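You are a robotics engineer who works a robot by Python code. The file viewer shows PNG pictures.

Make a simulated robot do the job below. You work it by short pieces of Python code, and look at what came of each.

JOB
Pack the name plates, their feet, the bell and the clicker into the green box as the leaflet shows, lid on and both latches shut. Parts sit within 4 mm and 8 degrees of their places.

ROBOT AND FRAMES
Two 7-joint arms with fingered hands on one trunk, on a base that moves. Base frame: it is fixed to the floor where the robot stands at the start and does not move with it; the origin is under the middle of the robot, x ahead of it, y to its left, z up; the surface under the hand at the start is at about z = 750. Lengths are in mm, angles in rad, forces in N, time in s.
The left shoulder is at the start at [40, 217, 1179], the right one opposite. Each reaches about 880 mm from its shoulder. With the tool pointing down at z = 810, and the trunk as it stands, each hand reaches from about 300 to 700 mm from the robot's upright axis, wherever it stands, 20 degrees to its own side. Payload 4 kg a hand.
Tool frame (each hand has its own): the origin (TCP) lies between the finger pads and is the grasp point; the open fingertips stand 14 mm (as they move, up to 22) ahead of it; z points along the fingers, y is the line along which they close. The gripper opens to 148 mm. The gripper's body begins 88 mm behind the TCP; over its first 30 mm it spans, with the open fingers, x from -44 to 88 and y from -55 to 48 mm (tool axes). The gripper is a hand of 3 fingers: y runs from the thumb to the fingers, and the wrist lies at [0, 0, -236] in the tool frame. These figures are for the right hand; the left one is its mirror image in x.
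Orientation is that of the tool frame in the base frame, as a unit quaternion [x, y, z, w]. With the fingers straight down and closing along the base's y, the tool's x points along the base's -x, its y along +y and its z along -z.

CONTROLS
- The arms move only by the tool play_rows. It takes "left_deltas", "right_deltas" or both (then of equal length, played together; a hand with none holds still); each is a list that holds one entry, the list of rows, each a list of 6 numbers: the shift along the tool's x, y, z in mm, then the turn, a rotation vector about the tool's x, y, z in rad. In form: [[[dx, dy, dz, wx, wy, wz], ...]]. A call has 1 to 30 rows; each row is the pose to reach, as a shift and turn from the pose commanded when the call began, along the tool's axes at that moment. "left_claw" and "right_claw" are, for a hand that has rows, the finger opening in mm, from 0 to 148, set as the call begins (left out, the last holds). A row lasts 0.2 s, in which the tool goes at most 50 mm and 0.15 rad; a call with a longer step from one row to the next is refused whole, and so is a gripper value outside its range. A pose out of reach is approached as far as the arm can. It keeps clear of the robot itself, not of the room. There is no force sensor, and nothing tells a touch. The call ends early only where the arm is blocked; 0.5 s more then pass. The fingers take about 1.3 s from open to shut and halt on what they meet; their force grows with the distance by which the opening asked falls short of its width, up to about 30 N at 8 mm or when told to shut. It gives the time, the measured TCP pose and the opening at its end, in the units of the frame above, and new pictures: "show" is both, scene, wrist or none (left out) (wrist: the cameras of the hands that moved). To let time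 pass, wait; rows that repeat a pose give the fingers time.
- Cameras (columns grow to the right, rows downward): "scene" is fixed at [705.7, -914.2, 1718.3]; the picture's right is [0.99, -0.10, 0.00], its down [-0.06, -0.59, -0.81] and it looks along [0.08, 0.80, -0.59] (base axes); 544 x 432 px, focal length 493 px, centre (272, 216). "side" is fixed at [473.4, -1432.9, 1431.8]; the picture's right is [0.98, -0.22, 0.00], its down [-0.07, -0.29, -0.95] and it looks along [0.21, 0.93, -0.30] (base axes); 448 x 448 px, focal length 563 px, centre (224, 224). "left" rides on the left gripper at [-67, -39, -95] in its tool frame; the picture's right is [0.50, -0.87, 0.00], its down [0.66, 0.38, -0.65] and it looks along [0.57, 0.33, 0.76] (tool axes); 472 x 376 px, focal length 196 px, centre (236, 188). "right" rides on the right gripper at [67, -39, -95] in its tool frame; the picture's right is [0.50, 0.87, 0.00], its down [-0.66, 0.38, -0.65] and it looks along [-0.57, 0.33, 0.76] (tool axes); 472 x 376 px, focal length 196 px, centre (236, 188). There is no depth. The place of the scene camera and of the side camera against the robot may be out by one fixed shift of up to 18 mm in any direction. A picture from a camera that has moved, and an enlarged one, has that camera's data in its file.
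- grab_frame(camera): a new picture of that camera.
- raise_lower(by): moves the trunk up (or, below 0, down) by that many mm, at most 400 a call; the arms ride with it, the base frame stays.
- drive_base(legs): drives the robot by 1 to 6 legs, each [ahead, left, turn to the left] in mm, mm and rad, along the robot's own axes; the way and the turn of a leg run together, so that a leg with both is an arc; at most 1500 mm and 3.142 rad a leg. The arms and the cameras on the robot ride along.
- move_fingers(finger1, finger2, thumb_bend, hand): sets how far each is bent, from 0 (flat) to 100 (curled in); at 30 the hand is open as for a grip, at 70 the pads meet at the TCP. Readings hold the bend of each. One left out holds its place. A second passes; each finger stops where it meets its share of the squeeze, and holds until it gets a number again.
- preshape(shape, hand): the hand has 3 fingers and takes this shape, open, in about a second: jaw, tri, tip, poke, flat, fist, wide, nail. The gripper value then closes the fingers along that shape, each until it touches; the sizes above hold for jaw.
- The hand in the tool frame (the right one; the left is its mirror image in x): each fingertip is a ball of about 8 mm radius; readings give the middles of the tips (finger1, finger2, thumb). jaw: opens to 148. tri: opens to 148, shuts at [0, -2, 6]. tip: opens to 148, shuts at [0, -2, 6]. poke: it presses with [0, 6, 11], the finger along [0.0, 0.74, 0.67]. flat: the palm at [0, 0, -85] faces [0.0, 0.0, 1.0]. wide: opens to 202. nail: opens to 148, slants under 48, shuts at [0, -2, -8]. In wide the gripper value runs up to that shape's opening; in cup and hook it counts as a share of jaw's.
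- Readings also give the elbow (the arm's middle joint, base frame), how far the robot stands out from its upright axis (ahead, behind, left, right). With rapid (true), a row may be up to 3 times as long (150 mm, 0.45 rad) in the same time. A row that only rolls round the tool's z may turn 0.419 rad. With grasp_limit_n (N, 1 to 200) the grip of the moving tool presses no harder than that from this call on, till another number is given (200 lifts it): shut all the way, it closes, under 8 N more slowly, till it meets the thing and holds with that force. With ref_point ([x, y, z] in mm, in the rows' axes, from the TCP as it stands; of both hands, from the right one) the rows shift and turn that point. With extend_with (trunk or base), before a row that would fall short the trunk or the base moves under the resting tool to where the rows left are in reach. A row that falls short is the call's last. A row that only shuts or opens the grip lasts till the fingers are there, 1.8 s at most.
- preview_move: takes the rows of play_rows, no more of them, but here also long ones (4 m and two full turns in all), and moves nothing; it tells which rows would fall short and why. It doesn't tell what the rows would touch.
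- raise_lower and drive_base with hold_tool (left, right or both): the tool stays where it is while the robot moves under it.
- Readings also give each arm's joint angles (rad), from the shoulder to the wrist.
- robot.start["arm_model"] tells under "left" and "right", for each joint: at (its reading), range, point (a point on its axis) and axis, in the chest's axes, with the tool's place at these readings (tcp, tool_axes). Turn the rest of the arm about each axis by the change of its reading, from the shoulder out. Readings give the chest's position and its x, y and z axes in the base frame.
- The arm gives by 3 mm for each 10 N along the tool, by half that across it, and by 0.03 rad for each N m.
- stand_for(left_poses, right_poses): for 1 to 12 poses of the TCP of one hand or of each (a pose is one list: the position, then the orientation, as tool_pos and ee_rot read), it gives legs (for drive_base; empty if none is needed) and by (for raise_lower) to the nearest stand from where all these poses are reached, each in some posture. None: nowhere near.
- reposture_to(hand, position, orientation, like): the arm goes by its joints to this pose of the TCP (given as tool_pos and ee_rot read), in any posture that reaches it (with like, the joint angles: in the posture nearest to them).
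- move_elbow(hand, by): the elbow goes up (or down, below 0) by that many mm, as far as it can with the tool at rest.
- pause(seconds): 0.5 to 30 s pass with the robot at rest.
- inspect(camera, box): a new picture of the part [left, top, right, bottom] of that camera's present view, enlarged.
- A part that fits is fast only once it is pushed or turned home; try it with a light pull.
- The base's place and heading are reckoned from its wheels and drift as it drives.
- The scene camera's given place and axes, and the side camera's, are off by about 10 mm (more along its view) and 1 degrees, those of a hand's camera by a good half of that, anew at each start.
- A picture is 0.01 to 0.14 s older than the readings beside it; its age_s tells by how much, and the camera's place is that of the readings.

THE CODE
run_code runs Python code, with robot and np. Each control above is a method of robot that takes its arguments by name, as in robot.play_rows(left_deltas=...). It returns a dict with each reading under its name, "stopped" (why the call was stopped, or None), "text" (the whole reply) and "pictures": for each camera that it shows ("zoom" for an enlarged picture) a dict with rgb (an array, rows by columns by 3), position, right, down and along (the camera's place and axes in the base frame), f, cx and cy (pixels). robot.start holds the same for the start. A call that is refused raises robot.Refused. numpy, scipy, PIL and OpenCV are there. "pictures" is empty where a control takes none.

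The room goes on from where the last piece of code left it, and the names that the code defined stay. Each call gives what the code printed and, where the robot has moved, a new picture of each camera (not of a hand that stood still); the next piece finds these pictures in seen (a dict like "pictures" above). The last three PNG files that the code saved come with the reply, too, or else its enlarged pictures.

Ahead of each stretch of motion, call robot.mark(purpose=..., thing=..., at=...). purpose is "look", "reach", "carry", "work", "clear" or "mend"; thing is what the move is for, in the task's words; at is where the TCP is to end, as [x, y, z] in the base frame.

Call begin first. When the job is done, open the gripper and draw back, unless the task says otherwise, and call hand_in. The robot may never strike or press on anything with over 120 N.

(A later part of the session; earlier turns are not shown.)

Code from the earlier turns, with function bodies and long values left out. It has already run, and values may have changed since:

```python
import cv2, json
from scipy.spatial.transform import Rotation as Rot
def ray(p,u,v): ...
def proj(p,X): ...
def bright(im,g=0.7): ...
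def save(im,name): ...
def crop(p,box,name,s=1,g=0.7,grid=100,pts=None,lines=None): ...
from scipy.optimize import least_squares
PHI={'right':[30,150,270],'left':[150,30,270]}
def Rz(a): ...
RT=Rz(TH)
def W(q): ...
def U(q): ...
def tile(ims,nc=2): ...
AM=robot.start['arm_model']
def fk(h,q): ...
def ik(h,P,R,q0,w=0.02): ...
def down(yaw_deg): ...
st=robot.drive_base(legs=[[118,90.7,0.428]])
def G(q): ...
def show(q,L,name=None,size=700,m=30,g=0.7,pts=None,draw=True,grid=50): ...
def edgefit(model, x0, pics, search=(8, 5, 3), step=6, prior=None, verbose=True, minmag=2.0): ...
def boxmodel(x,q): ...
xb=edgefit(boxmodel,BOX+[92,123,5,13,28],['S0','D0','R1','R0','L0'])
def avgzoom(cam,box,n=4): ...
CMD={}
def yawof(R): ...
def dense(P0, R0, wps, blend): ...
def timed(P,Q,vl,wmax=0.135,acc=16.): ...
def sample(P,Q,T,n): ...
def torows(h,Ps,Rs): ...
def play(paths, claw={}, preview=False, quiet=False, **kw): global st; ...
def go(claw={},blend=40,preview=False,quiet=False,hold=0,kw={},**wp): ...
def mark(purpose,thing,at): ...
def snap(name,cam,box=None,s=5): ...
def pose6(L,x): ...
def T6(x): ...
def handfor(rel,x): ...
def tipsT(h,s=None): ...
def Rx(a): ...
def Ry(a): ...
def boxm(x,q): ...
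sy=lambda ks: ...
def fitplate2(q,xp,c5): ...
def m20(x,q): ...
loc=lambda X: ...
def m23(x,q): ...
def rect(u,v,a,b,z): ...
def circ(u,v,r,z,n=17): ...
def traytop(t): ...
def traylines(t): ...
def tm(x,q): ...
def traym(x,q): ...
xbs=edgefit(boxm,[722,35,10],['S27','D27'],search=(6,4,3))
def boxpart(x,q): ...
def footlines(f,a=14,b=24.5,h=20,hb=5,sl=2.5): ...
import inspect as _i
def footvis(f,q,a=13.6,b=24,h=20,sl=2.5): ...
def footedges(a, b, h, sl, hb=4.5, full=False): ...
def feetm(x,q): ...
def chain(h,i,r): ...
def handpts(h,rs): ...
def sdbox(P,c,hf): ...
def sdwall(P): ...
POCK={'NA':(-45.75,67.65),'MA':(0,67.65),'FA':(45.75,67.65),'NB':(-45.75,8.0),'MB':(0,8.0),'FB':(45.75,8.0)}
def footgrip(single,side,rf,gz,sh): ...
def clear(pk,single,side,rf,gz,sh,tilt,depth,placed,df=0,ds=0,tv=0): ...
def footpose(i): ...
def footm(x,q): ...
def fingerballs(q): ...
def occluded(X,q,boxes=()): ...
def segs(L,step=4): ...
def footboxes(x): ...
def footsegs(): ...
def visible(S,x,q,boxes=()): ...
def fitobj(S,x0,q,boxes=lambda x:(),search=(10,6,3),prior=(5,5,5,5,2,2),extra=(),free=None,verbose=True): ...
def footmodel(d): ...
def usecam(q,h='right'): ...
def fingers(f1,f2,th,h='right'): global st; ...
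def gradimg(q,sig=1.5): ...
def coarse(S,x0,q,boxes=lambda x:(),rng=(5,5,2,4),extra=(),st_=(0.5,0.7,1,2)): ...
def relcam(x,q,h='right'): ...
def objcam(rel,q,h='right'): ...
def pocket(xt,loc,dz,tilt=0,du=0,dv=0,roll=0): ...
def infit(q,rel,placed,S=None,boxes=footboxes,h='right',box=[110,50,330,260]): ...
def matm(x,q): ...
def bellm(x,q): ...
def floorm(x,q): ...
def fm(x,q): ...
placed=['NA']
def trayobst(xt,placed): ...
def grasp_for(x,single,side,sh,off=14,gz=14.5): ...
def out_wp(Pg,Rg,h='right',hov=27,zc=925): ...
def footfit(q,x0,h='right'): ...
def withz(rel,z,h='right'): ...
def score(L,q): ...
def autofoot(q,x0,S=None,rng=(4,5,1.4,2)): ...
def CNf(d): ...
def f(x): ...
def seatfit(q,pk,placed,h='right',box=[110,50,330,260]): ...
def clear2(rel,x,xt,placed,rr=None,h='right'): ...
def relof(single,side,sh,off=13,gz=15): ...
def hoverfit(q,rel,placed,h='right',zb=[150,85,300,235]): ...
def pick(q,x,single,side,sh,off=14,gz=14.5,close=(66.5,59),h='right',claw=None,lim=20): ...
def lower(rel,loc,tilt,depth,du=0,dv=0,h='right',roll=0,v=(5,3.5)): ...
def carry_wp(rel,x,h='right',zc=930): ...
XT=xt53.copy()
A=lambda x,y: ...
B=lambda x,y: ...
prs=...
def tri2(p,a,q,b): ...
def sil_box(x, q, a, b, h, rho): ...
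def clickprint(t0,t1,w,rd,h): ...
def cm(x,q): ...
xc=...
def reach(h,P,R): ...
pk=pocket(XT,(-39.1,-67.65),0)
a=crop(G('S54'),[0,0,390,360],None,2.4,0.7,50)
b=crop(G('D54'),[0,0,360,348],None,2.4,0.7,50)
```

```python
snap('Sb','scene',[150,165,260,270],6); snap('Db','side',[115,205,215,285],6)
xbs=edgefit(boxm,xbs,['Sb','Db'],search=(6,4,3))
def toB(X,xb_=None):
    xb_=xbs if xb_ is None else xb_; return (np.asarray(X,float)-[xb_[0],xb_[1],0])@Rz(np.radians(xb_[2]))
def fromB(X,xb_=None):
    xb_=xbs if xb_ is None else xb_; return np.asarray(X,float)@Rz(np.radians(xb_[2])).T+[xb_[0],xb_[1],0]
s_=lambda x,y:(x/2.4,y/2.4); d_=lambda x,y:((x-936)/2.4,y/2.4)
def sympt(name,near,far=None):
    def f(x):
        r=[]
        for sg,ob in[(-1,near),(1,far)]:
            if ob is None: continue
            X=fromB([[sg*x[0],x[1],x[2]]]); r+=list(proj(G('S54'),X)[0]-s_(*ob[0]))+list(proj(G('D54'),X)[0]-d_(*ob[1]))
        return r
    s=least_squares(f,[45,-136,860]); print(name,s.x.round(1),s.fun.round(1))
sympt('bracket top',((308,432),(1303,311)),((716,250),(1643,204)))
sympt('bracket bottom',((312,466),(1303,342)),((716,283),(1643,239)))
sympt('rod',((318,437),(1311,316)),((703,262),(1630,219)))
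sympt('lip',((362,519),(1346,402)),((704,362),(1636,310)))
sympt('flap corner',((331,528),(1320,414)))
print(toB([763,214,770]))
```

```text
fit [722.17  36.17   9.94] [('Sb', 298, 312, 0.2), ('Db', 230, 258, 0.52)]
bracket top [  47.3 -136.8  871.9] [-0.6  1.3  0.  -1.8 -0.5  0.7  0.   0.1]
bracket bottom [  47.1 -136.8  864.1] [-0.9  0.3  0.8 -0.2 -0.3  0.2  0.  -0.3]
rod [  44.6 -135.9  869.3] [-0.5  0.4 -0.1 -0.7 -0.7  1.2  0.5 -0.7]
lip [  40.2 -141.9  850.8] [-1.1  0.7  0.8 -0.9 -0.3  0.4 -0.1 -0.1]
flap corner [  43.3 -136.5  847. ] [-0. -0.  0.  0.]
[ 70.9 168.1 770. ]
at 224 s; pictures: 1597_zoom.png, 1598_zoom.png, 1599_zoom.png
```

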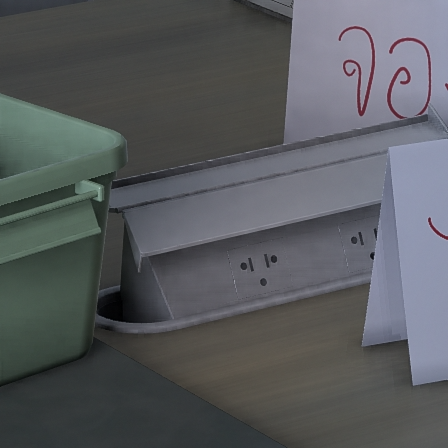

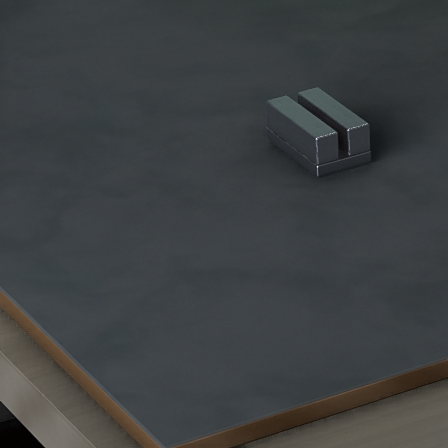

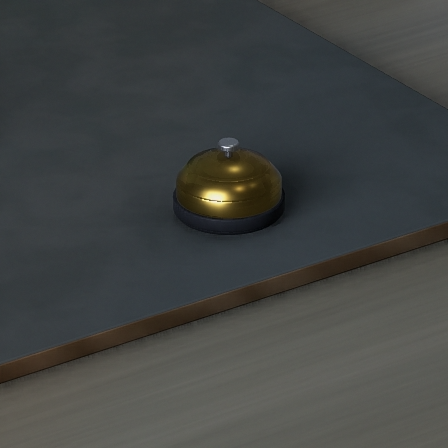

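```python
CK=dict(a=24.6,b=14.7,h=17.2)
def sdrr(P,a,b,r):
    d=np.stack([np.abs(P[:,0])-(a-r),np.abs(P[:,1])-(b-r)],1); return np.linalg.norm(np.maximum(d,0),axis=1)+np.minimum(d.max(1),0)-r
def sdout(P):
    # outside of the box, B frame, absolute z
    z=np.minimum(P[:,2],883.7); t=(883.7-z)*0.135
    wall=np.hypot(np.maximum(sdrr(P[:,:2],89,119.3,23)+t,0),P[:,2]-z)
    rim=np.hypot(np.maximum(sdrr(P,92.6,122.9,26),0),np.maximum(np.abs(P[:,2]-877.8)-5.9,0))
    Q=np.c_[P[:,0],np.abs(P[:,1]),P[:,2]]
    return np.minimum.reduce([wall,rim,sdbox(Q,[0,127,867.5],[49.5,10.5,4.5]),sdbox(Q,[0,135,857],[44,2.5,11]),sdbox(Q,[0,139,850.5],[41,3.5,2.5])])
def bodypts(h):
    t=np.linspace(0,2*np.pi,28,endpoint=False); Pn=[np.c_[43*np.cos(t),43*np.sin(t),z+0*t] for z in(-90,-100,-112,-125)]; s=1 if h=='right' else -1
    Pn=np.vstack(Pn+[[[s*67,-39,-100],[s*52,-30,-112]]]); Rd=np.full(len(Pn),6.); Rd[-2:]=[21,12]; return Pn,Rd
def allpts(h,rr):
    a,b,_=handpts(h,rr); c,d=bodypts(h); return np.vstack([a,c]),np.r_[b,d]
def solve_r(h,P,R,gap):
    rs=np.arange(8,70,0.25); out=[];T=[]
    for i in range(3):
        ph=np.radians(PHI[h][i]); X=np.c_[rs*np.cos(ph),rs*np.sin(ph),6+0*rs]@R.T+P; d=sdrr(X,CK['a'],CK['b'],2); k=np.where(d<gap)[0]
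        if not len(k): return None,None
        out.append(rs[k[-1]]); T.append(X[k[-1]])
    return np.array(out),np.array(T)
ALLP=['NA','NB','FA','FB','MA','MB']
def placeclear(h,P,R,rr,tu,tv,flip,depth=2):
    Pn,Rd=allpts(h,rr); X=((Pn@R.T+P)@Rz(np.pi*flip).T)@(Ry(tu)@Rx(tv)).T+[-39.1,-67.65,-depth]
    o=[(sdwall(X)-Rd).min(),(sdbox(X,[0,-28.3,13],[29.4,2.5,13])-Rd).min()]+[(sdbox(X,[*POCK[k],4.7],[13.8,24.6,9.3])-Rd).min() for k in('NB','MB')]
    return min(o),(X[:,2]-Rd).min()
import itertools
cB=np.array([70.9,168.1,761.5]); Rc=Rz(np.radians(4.7-9.9)); out=[]
for typ,az0 in[('B+u',0),('B-u',180),('A-v',270),('A+v',90)]:
    for dpsi,tu,tv in itertools.product((-12,0,12),(-5,0,5,8),(-7,-4,0)):
        offs=[(x,0) for x in np.arange(-22,22.1,4)] if typ[0]=='B' else [(x,y*(1 if az0==270 else -1)) for x in(-6,0,6) for y in(11,14)]
        for x0_,y0_ in offs:
            R=Ry(tu)@Rx(tv)@down(az0+180+dpsi); P=np.array([x0_,y0_,18.]); rr,T=solve_r('left',P,R,6.8)
            if rr is None or rr.min()<12: continue
            dz=9.3-T[:,2].min(); P[2]+=dz; T[:,2]+=dz
            if T[:,2].max()>14.6: continue
            if typ[0]=='B' and not(np.abs(T[:2,0]).max()<17 and abs(T[2,1])<9): continue
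            if typ[0]=='A' and not(np.abs(T[:,0]).max()<21): continue
            ro,_=solve_r('left',P,R,12); Pn,Rd=allpts('left',ro); cp=(sdout((Pn@R.T+P)@Rc.T+cB)-Rd).min()
            if cp<0.5: continue
            ro,_=solve_r('left',P,R,9.5); bp=(-99,)
            for fl,a,b in itertools.product((0,1),(-5,0,5),(-7,-3,0,4)):
                c,tz=placeclear('left',P,R,ro,a,b,fl)
                if tz>-1.5 and c>bp[0]: bp=(c,fl,a,b)
            out.append((min(cp,bp[0]),typ,dpsi,tu,tv,x0_,y0_,round(cp,1),np.round(bp,1),rr,T[:,2].round(1)))
out.sort(key=lambda t:-t[0])
for o in out[:25]: print('%.1f'%o[0],*o[1:])
```

```text
3.0 B+u 0 5 -4 10.0 0 3.0 [ 3.7  0.   0.  -3. ] [25.2 24.2 22. ] [10.8 13.7  9.3]
2.9 A-v 0 -5 -4 6 14 4.8 [ 2.9  1.   5.  -7. ] [15.8 15.8 35. ] [11.7  9.3 13.5]
2.8 B+u 0 5 -7 14.0 0 4.9 [2.8 0.  0.  0. ] [25.8 24.  17.8] [ 9.3 14.5  9.3]
2.7 B+u 0 5 -7 18.0 0 4.5 [2.7 0.  0.  0. ] [25.8 24.  13.8] [ 9.3 14.5  9.7]
2.7 B+u 0 5 -4 14.0 0 2.7 [ 3.6  0.   0.  -3. ] [25.2 24.2 17.8] [10.4 13.4  9.3]
2.7 B+u 0 0 -7 18.0 0 4.8 [2.7 0.  0.  0. ] [25.8 24.  13.2] [ 9.3 14.6 12. ]
2.4 B+u 0 5 -4 18.0 0 2.4 [ 3.4  0.  -5.  -3. ] [25.2 24.2 13.8] [10.1 13.   9.3]
2.0 A-v 12 0 -7 6 14 11.9 [ 2.  1.  5. -7.] [12.2 26.8 35.8] [ 9.3  9.3 14.6]
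1.9 B+u 0 8 -4 18.0 0 1.9 [ 3.5  0.  -5.  -3. ] [25.2 24.2 14.2] [11.5 14.4  9.3]
1.8 A-v 0 -5 0 6 14 1.8 [ 3.  1.  5. -3.] [15.  14.8 35.2] [11.5  9.3 10.4]
1.2 B+u 0 0 -7 14.0 0 1.2 [2.8 0.  5.  0. ] [25.8 24.  17.2] [ 9.3 14.6 12. ]
1.0 B+u 12 5 -7 14.0 0 1.1 [ 1.  0. -5.  0.] [30.  22.  18.2] [10.4 14.4  9.3]
1.0 B+u 12 5 -7 18.0 0 1.5 [ 1.  0. -5.  0.] [30.  22.  14.2] [ 9.9 14.   9.3]
0.9 B+u 12 0 -7 6.0 0 1.3 [0.9 0.  0.  0. ] [30.  22.  25.8] [ 9.3 14.6 11.4]
0.9 B+u 12 0 -7 10.0 0 1.8 [0.9 0.  0.  0. ] [30.  22.  21.8] [ 9.3 14.6 11.5]
0.9 B+u 12 0 -7 14.0 0 1.4 [0.9 0.  0.  0. ] [30.  22.  17.8] [ 9.3 14.6 11.6]
0.9 B+u 12 0 -7 18.0 0 1.2 [0.9 0.  0.  0. ] [30.  22.  13.5] [ 9.3 14.6 11.7]
0.5 A-v 0 0 -4 0 14 5.0 [ 0.5  1.   0.  -7. ] [15.8 15.8 35. ] [ 9.3  9.3 12.3]
0.3 A-v 0 8 -4 0 14 5.1 [ 0.3  1.   5.  -7. ] [15.8 15.8 35. ] [ 9.3 13.1 14.2]
0.3 B+u 0 0 -4 14.0 0 0.9 [0.3 0.  0.  0. ] [25.2 24.2 17.2] [ 9.3 12.3 10.8]
0.3 B+u 0 0 -4 18.0 0 3.0 [0.3 0.  0.  0. ] [25.2 24.2 13.2] [ 9.3 12.3 10.8]
0.1 A-v 0 0 -4 6 14 5.2 [ 0.1  1.   5.  -7. ] [15.8 15.8 35. ] [ 9.3  9.3 12.3]
0.0 A-v 0 8 0 0 14 2.5 [ 0.  1.  5. -3.] [15.  14.8 35.5] [ 9.3 12.9 11.1]
-0.1 B+u -12 8 0 14.0 0 1.0 [-0.1  0.  -5.   0. ] [22.5 28.8 18.8] [12.8 14.5  9.3]
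-0.2 A-v 0 5 -4 0 14 4.9 [-0.2  1.   5.  -7. ] [15.8 15.8 35. ] [ 9.3 11.7 13.5]
at 224 s; pictures: none, as the robot has not moved
```

```python
snap('Lg','scene',[298,252,422,348],6); snap('Lgd','side',[258,262,372,318],6)
save(tile([crop(G('Lg'),[0,0,744,576],None,1.9,0.9,50),crop(G('Lgd'),[0,0,684,336],None,2.05,0.9,50)],1),'a.png')
snap('Ll','scene',[72,165,168,232],6); snap('Lld','side',[42,222,125,268],6)
save(tile([crop(G('Ll'),[0,0,576,402],None,2.4,0.55,50),crop(G('Lld'),[0,0,498,276],None,2.8,0.55,50)],1),'b.png')
snap('Lll','left',[55,0,285,175],6); crop(G('Lll'),[0,0,1380,1050],'c.png',1,0.7,100)
```

```text
at 224 s; pictures: b.png, c.png
```

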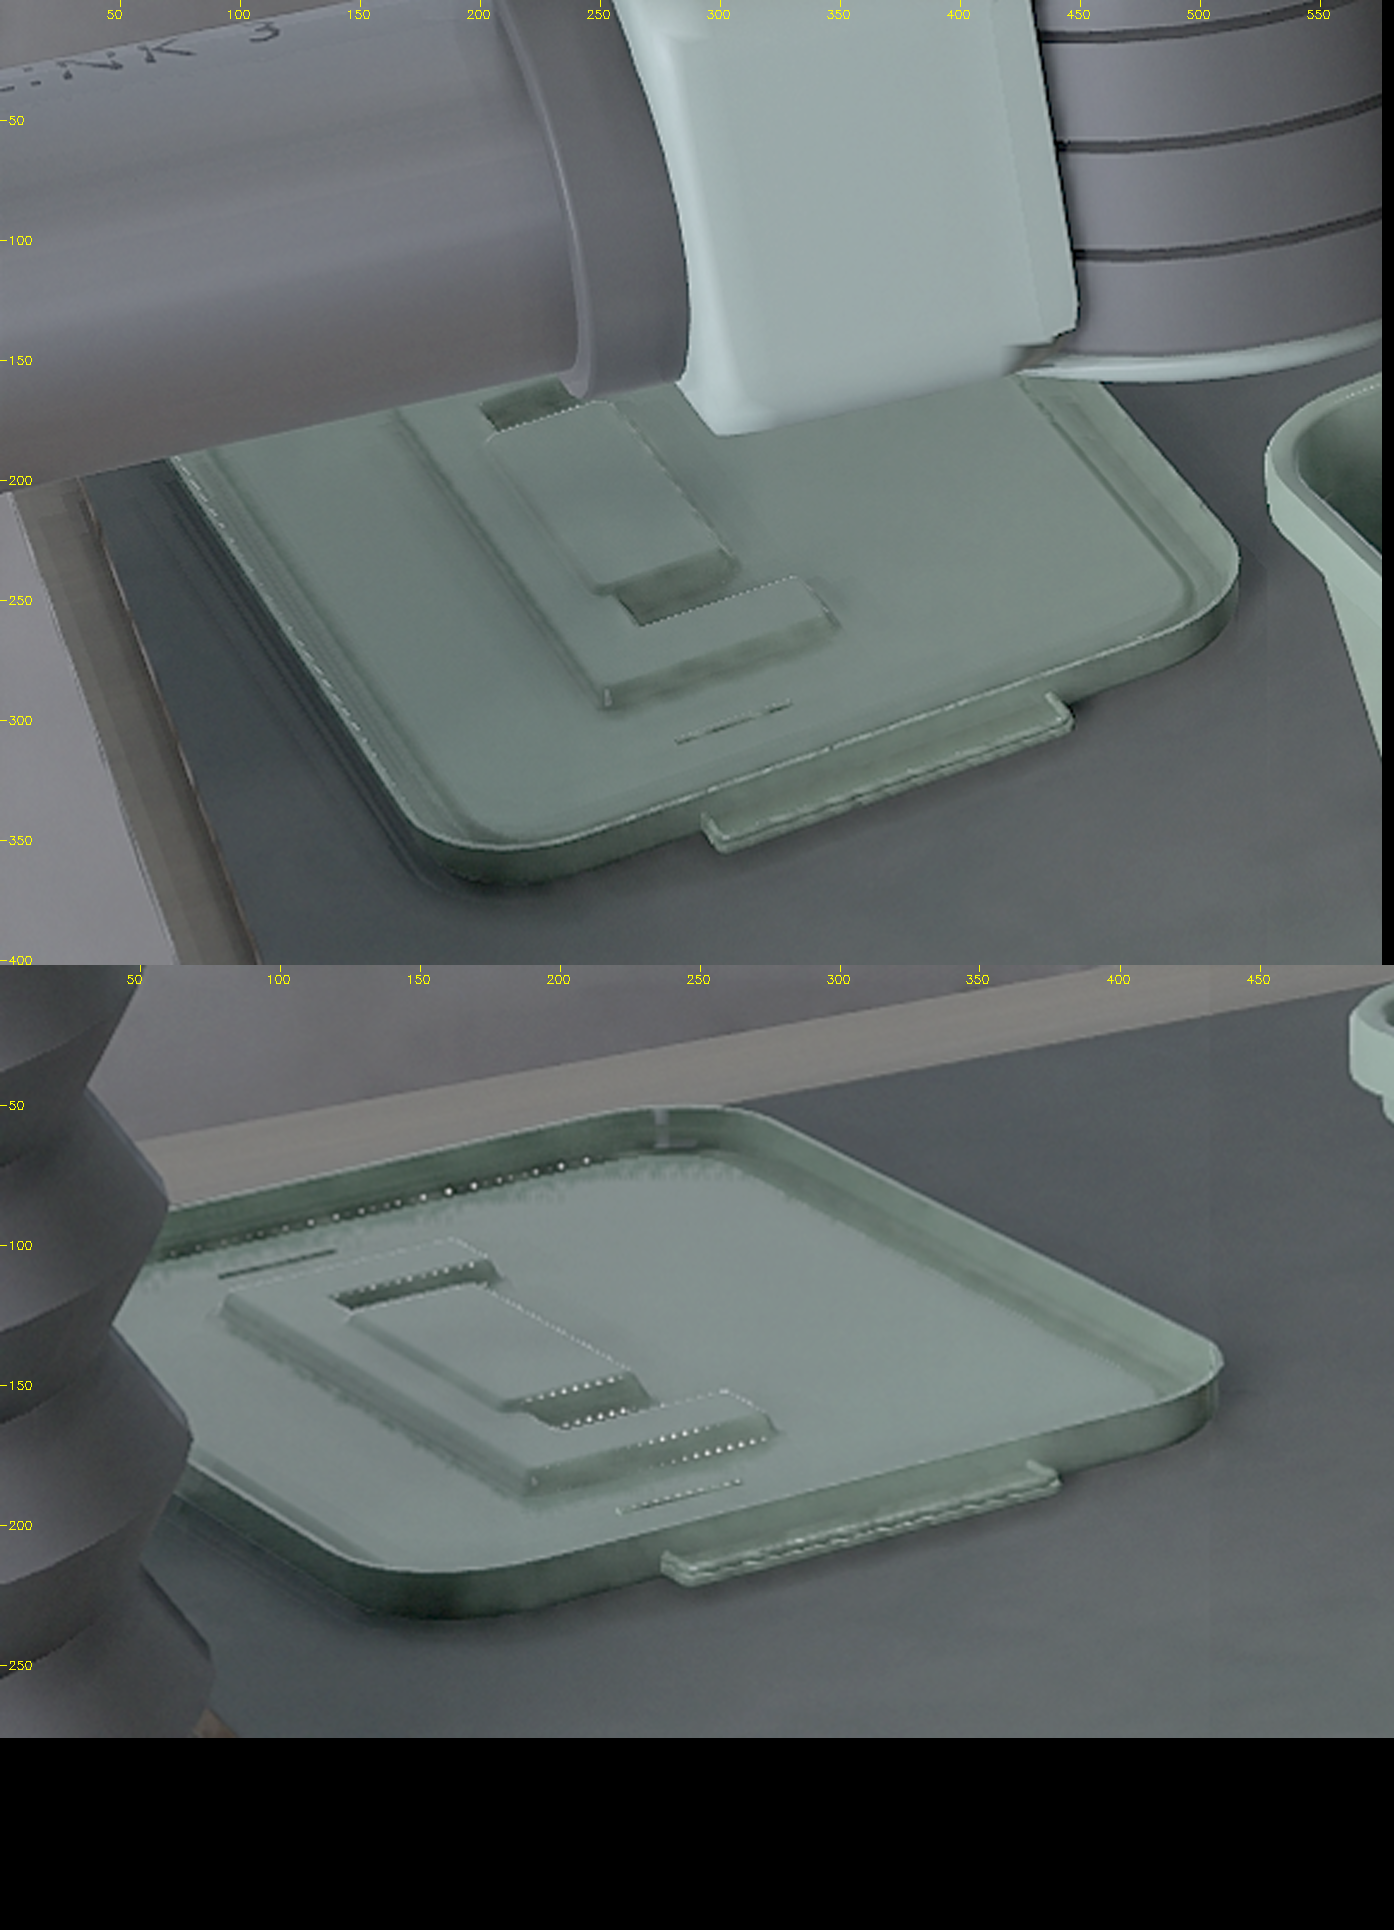

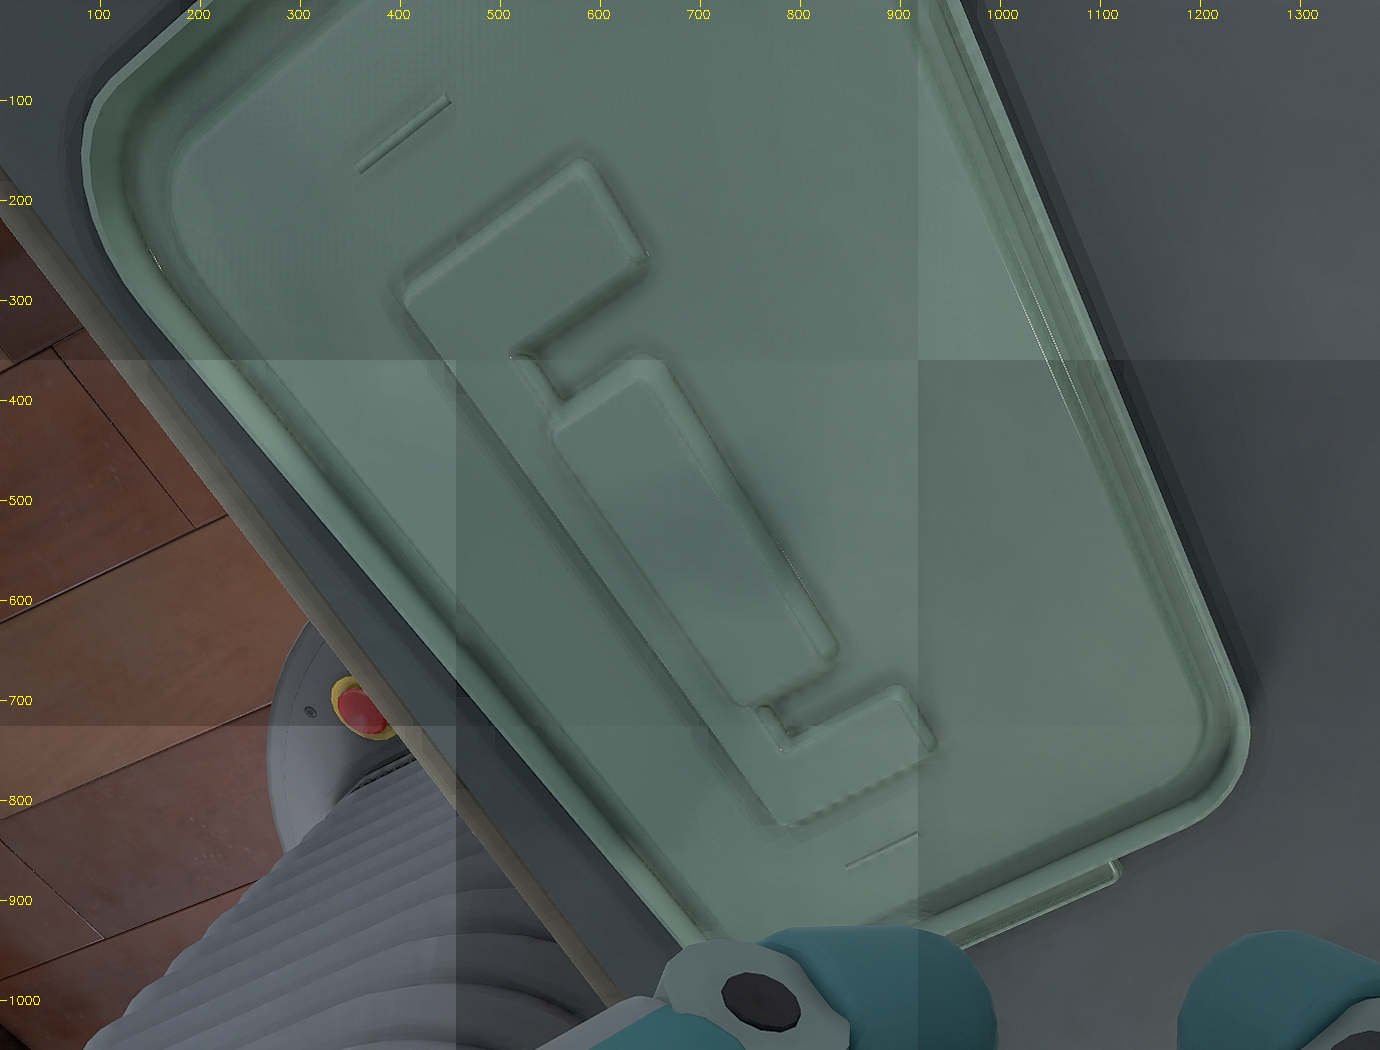

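View /tmp/a.png

```text
The path /tmp/a.png does not exist. Please provide a valid path.
```

```python
crop(G('Lg'),[0,0,744,576],'a.png',1.9,0.9,50)
p=avgzoom('scene',[338,122,366,150],4); p2=avgzoom('scene',[300,120,328,152],4); p3=avgzoom('scene',[318,136,348,166],4)
ims=[cv2.resize(bright(q['rgb'],0.6),(620,int(620*q['rgb'].shape[0]/q['rgb'].shape[1])),interpolation=cv2.INTER_CUBIC) for q in(p,p2,p3)]
save(tile(ims,3),'b.png')
```

```text
at 224 s; pictures: a.png, b.png
```

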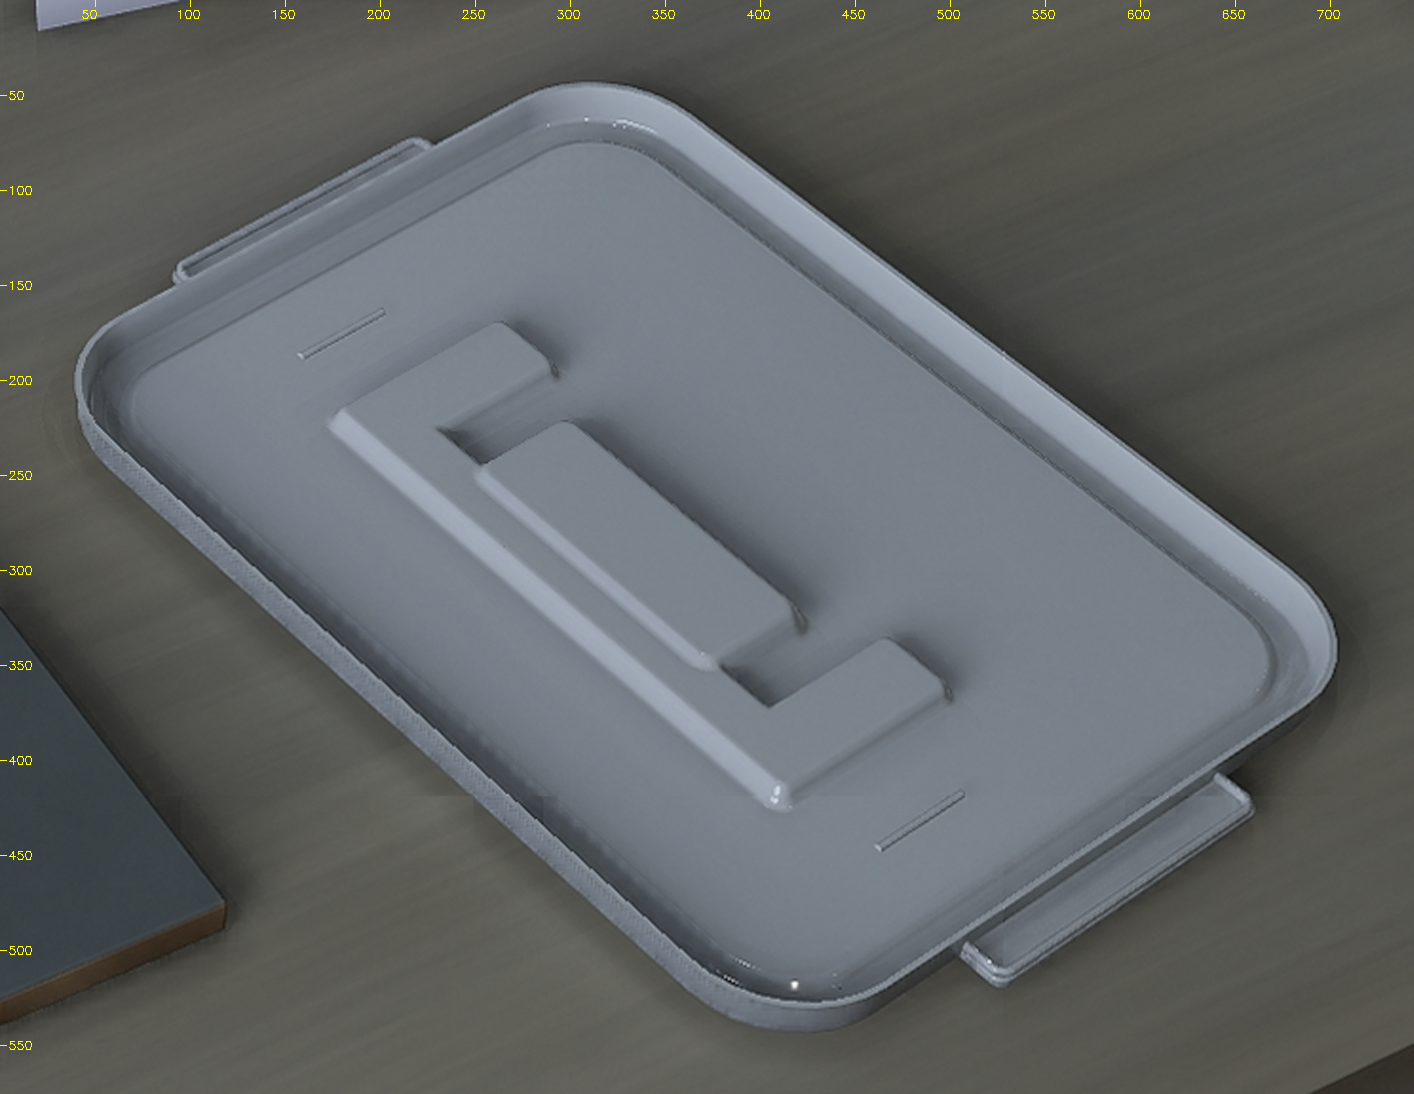

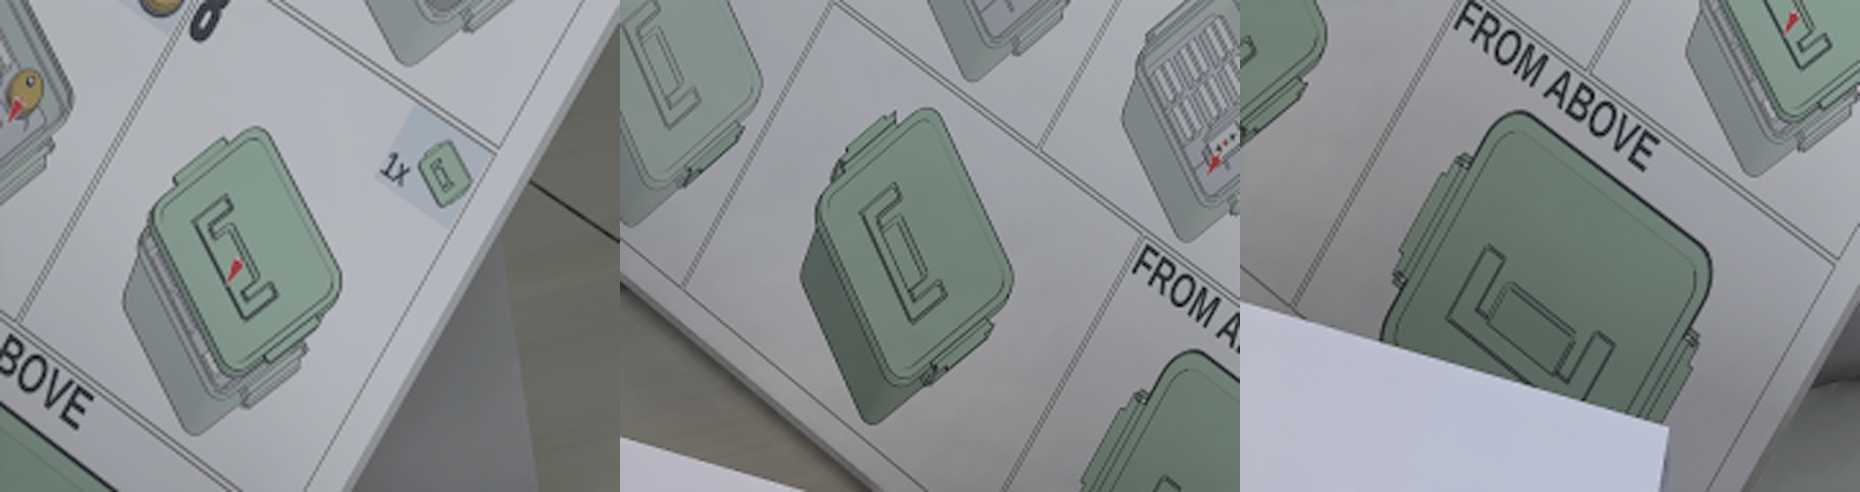

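```python
Rck=Ry(5)@Rx(-4)@down(180); Pck=np.array([8.,0,17.4]); rr,T=solve_r('left',Pck,Rck,6.8); print(rr,T)
relC=(-Rck.T@Pck,Rck.T)
xC=np.array([763.0,214.0,761.0,4.7,0,0]); PgC,RgC=handfor(relC,xC)
CPK=(-39.1,-67.65)
PpC,RpC=handfor(relC,pocket(XT,CPK,-3,0,roll=-3)); print(PgC,PpC,RpC[:,2])
def wp7(P,R): return list(W(P))+list(Rot.from_matrix(RT@R).as_quat())
print(robot.stand_for(left_poses=[wp7(PgC,RgC),wp7(PpC,RpC),wp7(PpC+[0,0,75],RpC)])['text'])
def chest():
    return U(st['chest position']), RT.T@np.array(st['chest axes']).T
def ikT(h,P,R,q0=None,dz=0,ch=None):
    c,Rb=ch or chest(); c=c+[0,0,dz]; q0=np.array(st[h+'_joint angles']) if q0 is None else q0
    q,e=ik(h,Rb.T@(np.array(P)-c),Rb.T@R,q0); return q,e,(fk(h,q)[2]@Rb.T+c)
for nm,P,R in[('pick',PgC,RgC),('place',PpC,RpC),('above',PpC+[0,0,75],RpC)]:
    for dz in(0,-40):
        q,e,J=ikT('left',P,R,dz=dz); print(nm,dz,'err %.1f'%e,q.round(2),'elbow',J[3])
print(AM['left']['range'])
```

```text
[25.2 24.2 24. ] [[ -5.2  21.4  11. ]
 [ -4.5 -21.4  14. ]
 [ 31.4  -0.4   9.3]]
[771.  214.7 778.4] [703.5 -37.2 854.9] [-0.1 -0.1 -1. ]
legs: [[0.0, 0.0, -1.047]]
by: 0.0
pick 0 err 7.1 [ 1.3 -0.1 -1.2  0.2 -2.4  1.7 -0.3] elbow [ 510.7  257.  1079.7]
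pick -40 err 0.6 [ 1.4 -0.1 -1.2  0.2 -2.4  1.8 -0.3] elbow [ 515.2  256.6 1061.6]
place 0 err 0.0 [ 1.4 -0.3 -1.3  0.5 -2.4  1.8  0.3] elbow [ 493.5  158.7 1105.7]
place -40 err 0.0 [ 1.4 -0.3 -1.3  0.5 -2.4  1.9  0.3] elbow [ 499.8  168.  1085.9]
above 0 err 0.0 [ 1.5 -0.3 -1.3  0.6 -2.4  2.   0.3] elbow [ 502.3  170.4 1146.1]
above -40 err 0.0 [ 1.6 -0.3 -1.3  0.5 -2.4  2.   0.3] elbow [ 502.   167.9 1131.2]
[[-1.15192, 2.96706], [-0.40143, 2.56563], [-2.56563, 2.56563], [0.03491, 2.51327], [-2.86234, 2.86234], [-2.86234, 2.86234], [-3.00197, 3.00197]]
at 224 s; pictures: scene, side
```

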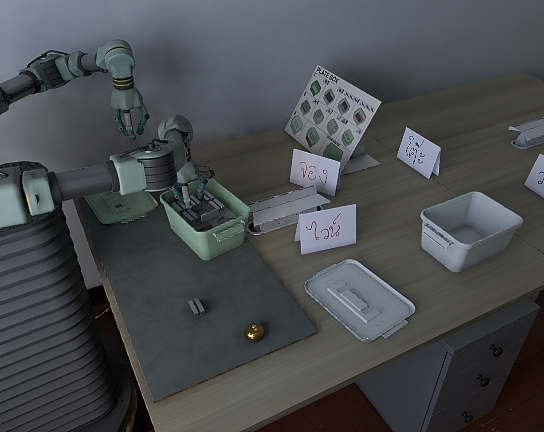

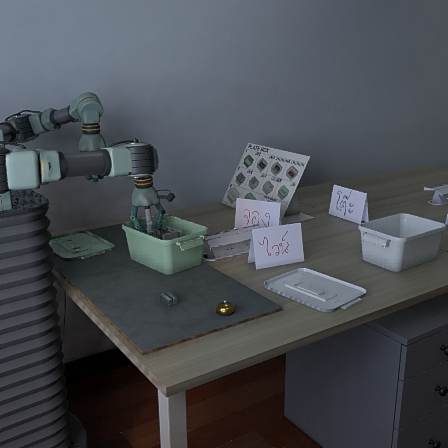

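```python
XT=np.array([722.7,34.2,841.7,-170.1,0,0])
x2_=np.array([579.3,-246,764,0,0,0]); Pg,Rg=grasp_for(x2_,2,1,5,12.5,14.8)
wpR=out_wp(Pg,Rg,hov=30)
axC=RgC[:,2]/RgC[2,2]
wpL=[(PgC+axC*190+[-40,35,0],RgC,25),(PgC+axC*100+[0,8,0],RgC,25),(PgC+axC*30+[0,3,0],RgC,18)]
def pv(**wp):
    bl={'right':[6,26,50,20]}
    go(preview=True,**wp)
def go2(claw={},blend={},preview=False,quiet=False,hold=0,kw={},delay={},**wp):
    D={h:dense(*CMD[h],wp[h],blend.get(h,30)) for h in wp}; T={h:timed(*D[h]) for h in wp}
    n=int(np.ceil(max(T[h][-1]+delay.get(h,0) for h in wp))); paths={}
    for h in wp:
        d=delay.get(h,0); p,r=sample(D[h][0],D[h][1],T[h],n-d)
        paths[h]=(np.vstack([CMD[h][0][None]]*d+[p]+[p[-1:]]*hold),np.concatenate([CMD[h][1][None]]*d+[r]+[r[-1:]]*hold))
    play(paths,claw,preview,quiet,**kw); return paths
_=go2(right=wpR,left=wpL+[(PgC,RgC,10)],blend={'right':[6,26,50,20],'left':30},delay={'left':2},preview=True)
```

```text
left hand would fall short: row 19, 20, 21 (row 19: the arm is stretched; short by 10.0 mm and 0.0 rad; the last pose is in reach with the trunk moved by -50.0 mm; with extend_with the robot looks for a place from which the rows are in reach)
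left fingertips at the last pose, as now bent (base frame): [[620.0, 493.0, 773.0], [635.0, 462.0, 775.0], [655.0, 491.0, 772.0]]
right fingertips at the last pose, as now bent (base frame): [[612.0, -36.0, 810.0], [600.0, -5.0, 809.0], [650.0, -3.0, 808.0]]
at 224 s; pictures: scene, side
```

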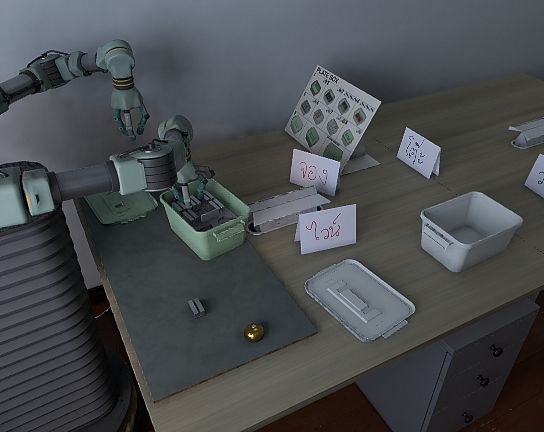

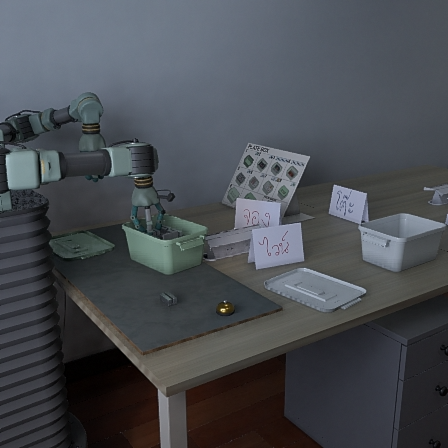

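```python
mark('reach','foot',Pg); go(right=wpR,blend=[6,26,50,20])
x55=footfit('R55',x2_)
```

```text
15 rows
right at [ 567.9 -242.7  815.6] yaw -179.5 z-axis [ 0.002  0.001 -1.   ] off [ 1.1 -1.7  0.8] [ 0.1 -0.1  0.5] open 36.4 bend [63.0, 63.0, 54.0] 
   tips [[19.9, 11.4, 6.0], [-18.6, 11.5, 5.9], [-0.5, -38.1, 5.7]] q [1.501, 1.093, -1.861, 1.979, -2.183, 1.496, 0.539] elbow [ 391.2 -445.9 1142.8]
t 228.1 stopped None chest z 1164.9
fit [ 577.8  -247.2   765.      0.09] [('R55', 428, 484, 0.69)]
at 228 s; pictures: scene, right, side, a.png
```

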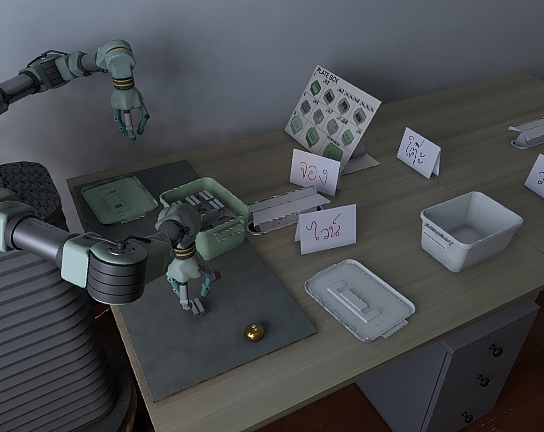

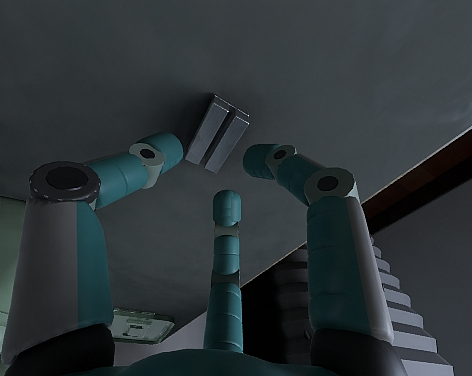

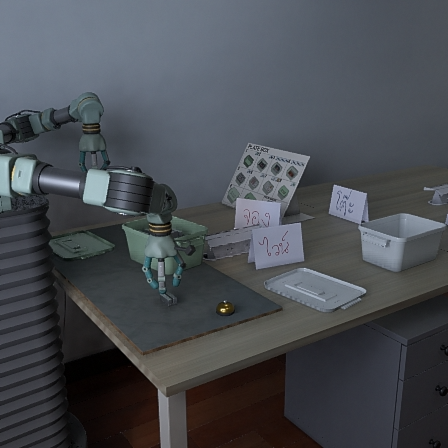

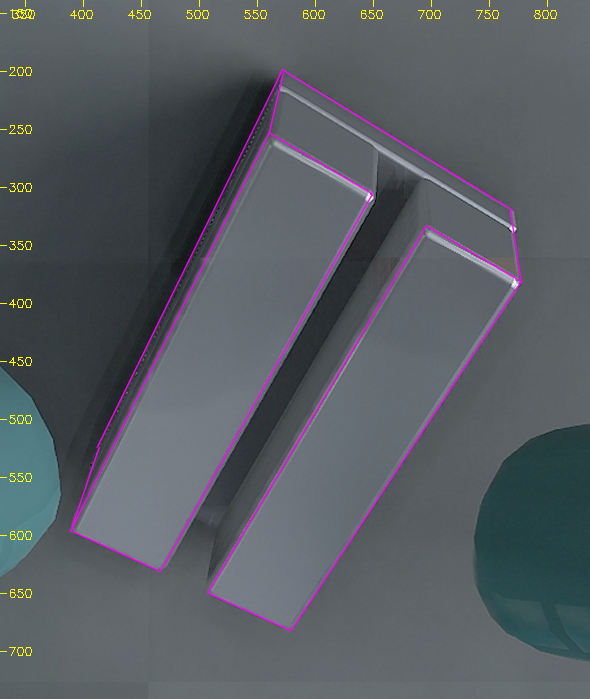

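```python
x=x55+[-0.2,0.4,-0.7,0,0,0]
relF=pick('R55',x,2,1,5,off=13.3,gz=14.8,close=(66.5,58.5),lim=16)
xq,L=autofoot('R55g',objcam(relF,'R55g'),rng=(2,2,1.4,2)); relF=relcam(xq,'R55g'); print(relF[0])
p,r=T6(xq); print('tips in foot frame',(tipsT('right')-p)@r)
show('R55g',L,'a.png',700,80,0.6)
```

```text
bend [67.0, 66.0, 58.0] r [13.3 15.6 31.5] z [7.4, 7.4, 5.2] open 26.0 t 230.8
fit [ 576.72 -247.05  762.76    0.25   -1.51   -0.44] [('R55g', 403, 413, 0.42)]
in hand [  6.6 -11.1  21.9]
  2.691 [ 576.7 -247.2  763.2    0.4    0.6   -0.3]
  2.499 [ 576.5 -247.2  762.4    0.8    0.6   -2.2]
  2.383 [ 576.5 -243.4  759.1   -1.    -2.     5. ]
[  6.8 -11.1  21.5]
tips in foot frame [[-18.9  -3.5  15.3]
 [-19.6  20.3  15.5]
 [ 20.5   7.   18. ]]
at 231 s; pictures: scene, right, side, a.png
```

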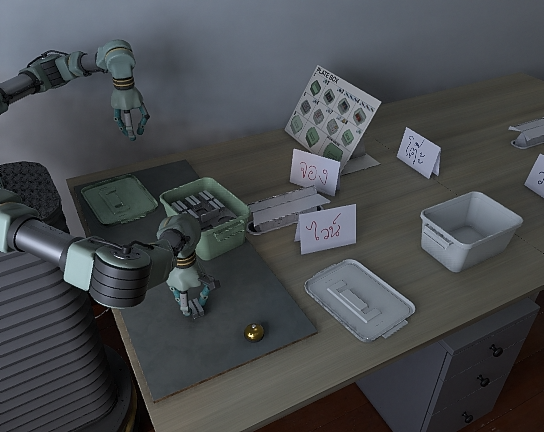

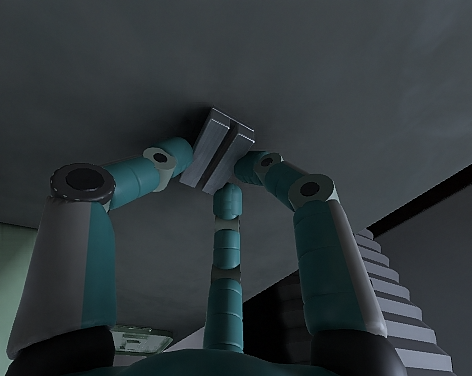

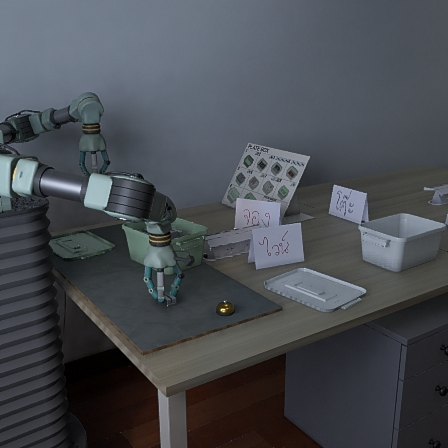

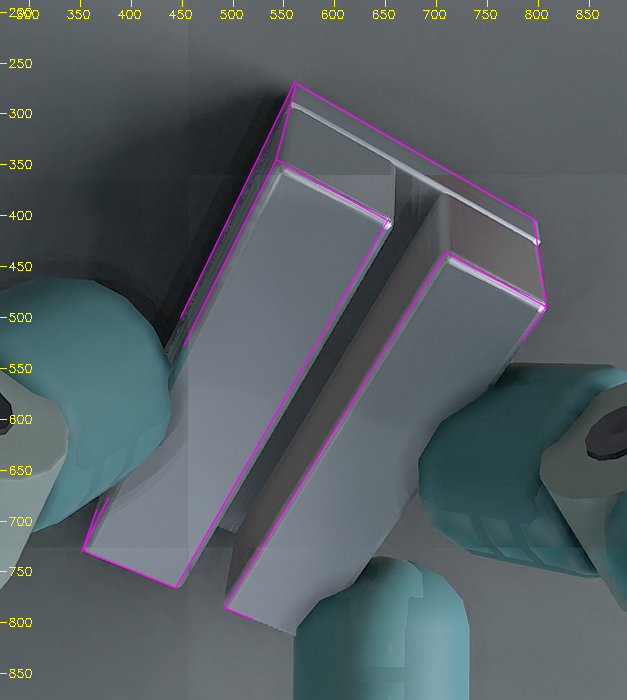

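```python
xh=pocket(XT,POCK['MB'],14,-1.5,du=-2,dv=2); mark('carry','foot',handfor(relF,pocket(XT,POCK['MB'],-1,0))[0])
go(right=carry_wp(relF,xh),blend=[0,22,40,28,8])
x56,xt56,rel56=hoverfit('R56',relF,placed); print('foot',x56,'want',pocket(xt56,POCK['MB'],10,0))
for t in(2,0,-2): print(t,clear2(rel56,pocket(xt56,POCK['MB'],-1.5,t),xt56,placed),clear2(rel56,pocket(xt56,POCK['MB'],-1.5,t),xt56,placed,[19.5,19.5,36]))
```

```text
17 rows
right at [704.1  49.6 877.1] yaw -170.6 z-axis [ 0.034  0.015 -0.999] off [-2.2  1.3  0.3] [0.2 0.1 0.2] open 25.8 bend [67.0, 66.0, 58.0] 
   tips [[10.4, 7.9, 6.2], [-13.0, 8.7, 7.4], [-0.1, -31.5, 5.2]] q [1.564, 0.264, -1.735, 1.33, -2.061, 1.648, 0.468] elbow [ 543.7 -189.5 1159.6]
t 235.3 stopped None chest z 1165.9
  2.545 [717.8  44.7 856.    9.8  -1.3   0.3]
  2.413 [717.9  44.8 855.7   9.5  -3.5   0.3]
  2.273 [717.8  44.9 854.8   9.8  -3.7  -1.3]
fit [ 722.05   33.82  841.71 -169.81] [('R56', 656, 1628, 0.33)]
in hand [  6.8 -11.1  21.5] was [  6.8 -11.1  21.5] turn [-0.2 -0.1  0.3]
foot [717.8  44.7 856.    9.8  -1.3   0.3] want [720.6  41.7 851.7  10.2   0.    0. ]
2 {'tray': 5.3, 'handle': 8.0, 'NA': 6.7, 'NB': 4.1, 'FB': -0.8, 'MA': 5.3} {'tray': 5.2, 'handle': 2.9, 'NA': 4.1, 'NB': 2.2, 'FB': -3.8, 'MA': 4.0}
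0 {'tray': 5.4, 'handle': 7.6, 'NA': 5.6, 'NB': 3.1, 'FB': 0.4, 'MA': 5.4} {'tray': 5.3, 'handle': 2.6, 'NA': 3.0, 'NB': 1.1, 'FB': -2.7, 'MA': 4.2}
-2 {'tray': 4.8, 'handle': 7.3, 'NA': 4.5, 'NB': 2.1, 'FB': 1.5, 'MA': 5.5} {'tray': 4.6, 'handle': 2.3, 'NA': 1.9, 'NB': 0.1, 'FB': -1.5, 'MA': 4.5}
at 235 s; pictures: scene, right, side, a.png
```

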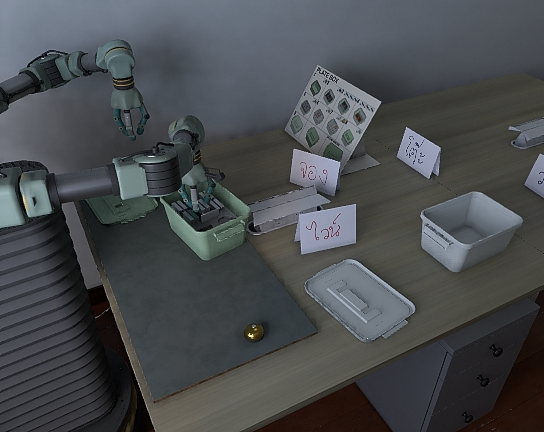

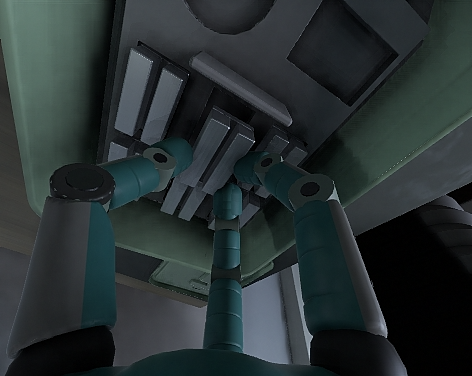

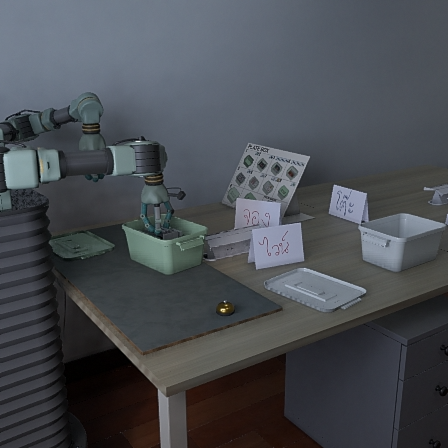

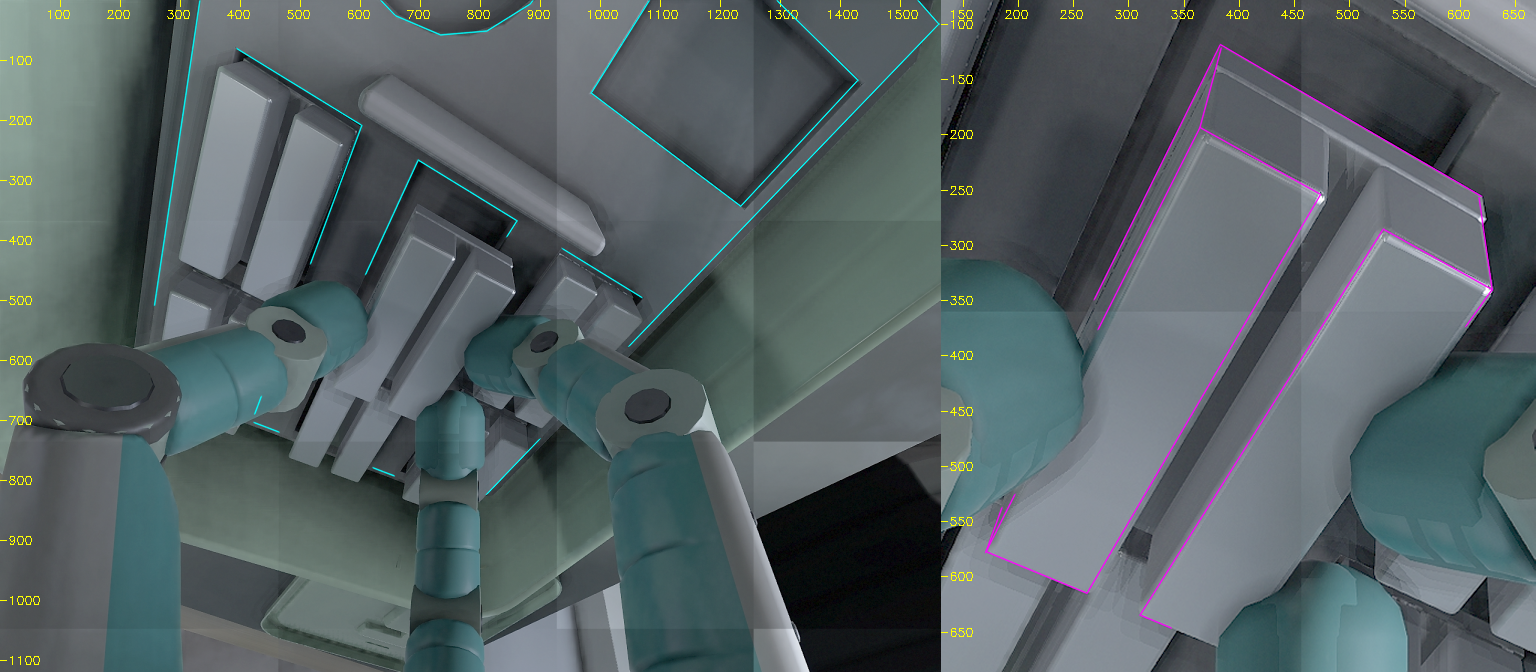

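```python
XT=xt56.copy(); XT[3]=-170.0; usecam('R56z'); lower(rel56,POCK['MB'],-2,1.8,0.2,-0.5,v=(4,3))
x57,xt57=infit('R57',rel56,placed); print('foot',x57,'want',pocket(xt57,POCK['MB'],-1.5,-2), relcam(x57,'R57')[0],rel56[0])
```

```text
5 rows
right at [707.5  45.4 861.2] yaw -170.5 z-axis [ 0.046  0.007 -0.999] off [-0.4 -0.5  0.4] [-0.3  0.1 -0.2] open 25.8 bend [67.0, 66.0, 58.0] 
   tips [[10.4, 7.9, 6.2], [-13.0, 8.7, 7.4], [-0.1, -31.5, 5.2]] q [1.541, 0.265, -1.745, 1.323, -2.08, 1.623, 0.476] elbow [ 545.5 -193.6 1152. ]
t 236.7 stopped None chest z 1165.9
fit [720.71  39.66 839.95   9.77  -2.65  -0.44] [('R57', 294, 312, 0.59)]
fit [ 721.43   33.25  840.24 -169.78] [('R57', 294, 2431, 0.38)]
foot [720.7  39.7 840.    9.8  -2.7  -0.4] want [720.   41.1 838.7  10.2  -2.    0. ] [  6.9 -11.3  21.4] [  6.8 -11.1  21.5]
at 237 s; pictures: scene, right, side, a.png
```

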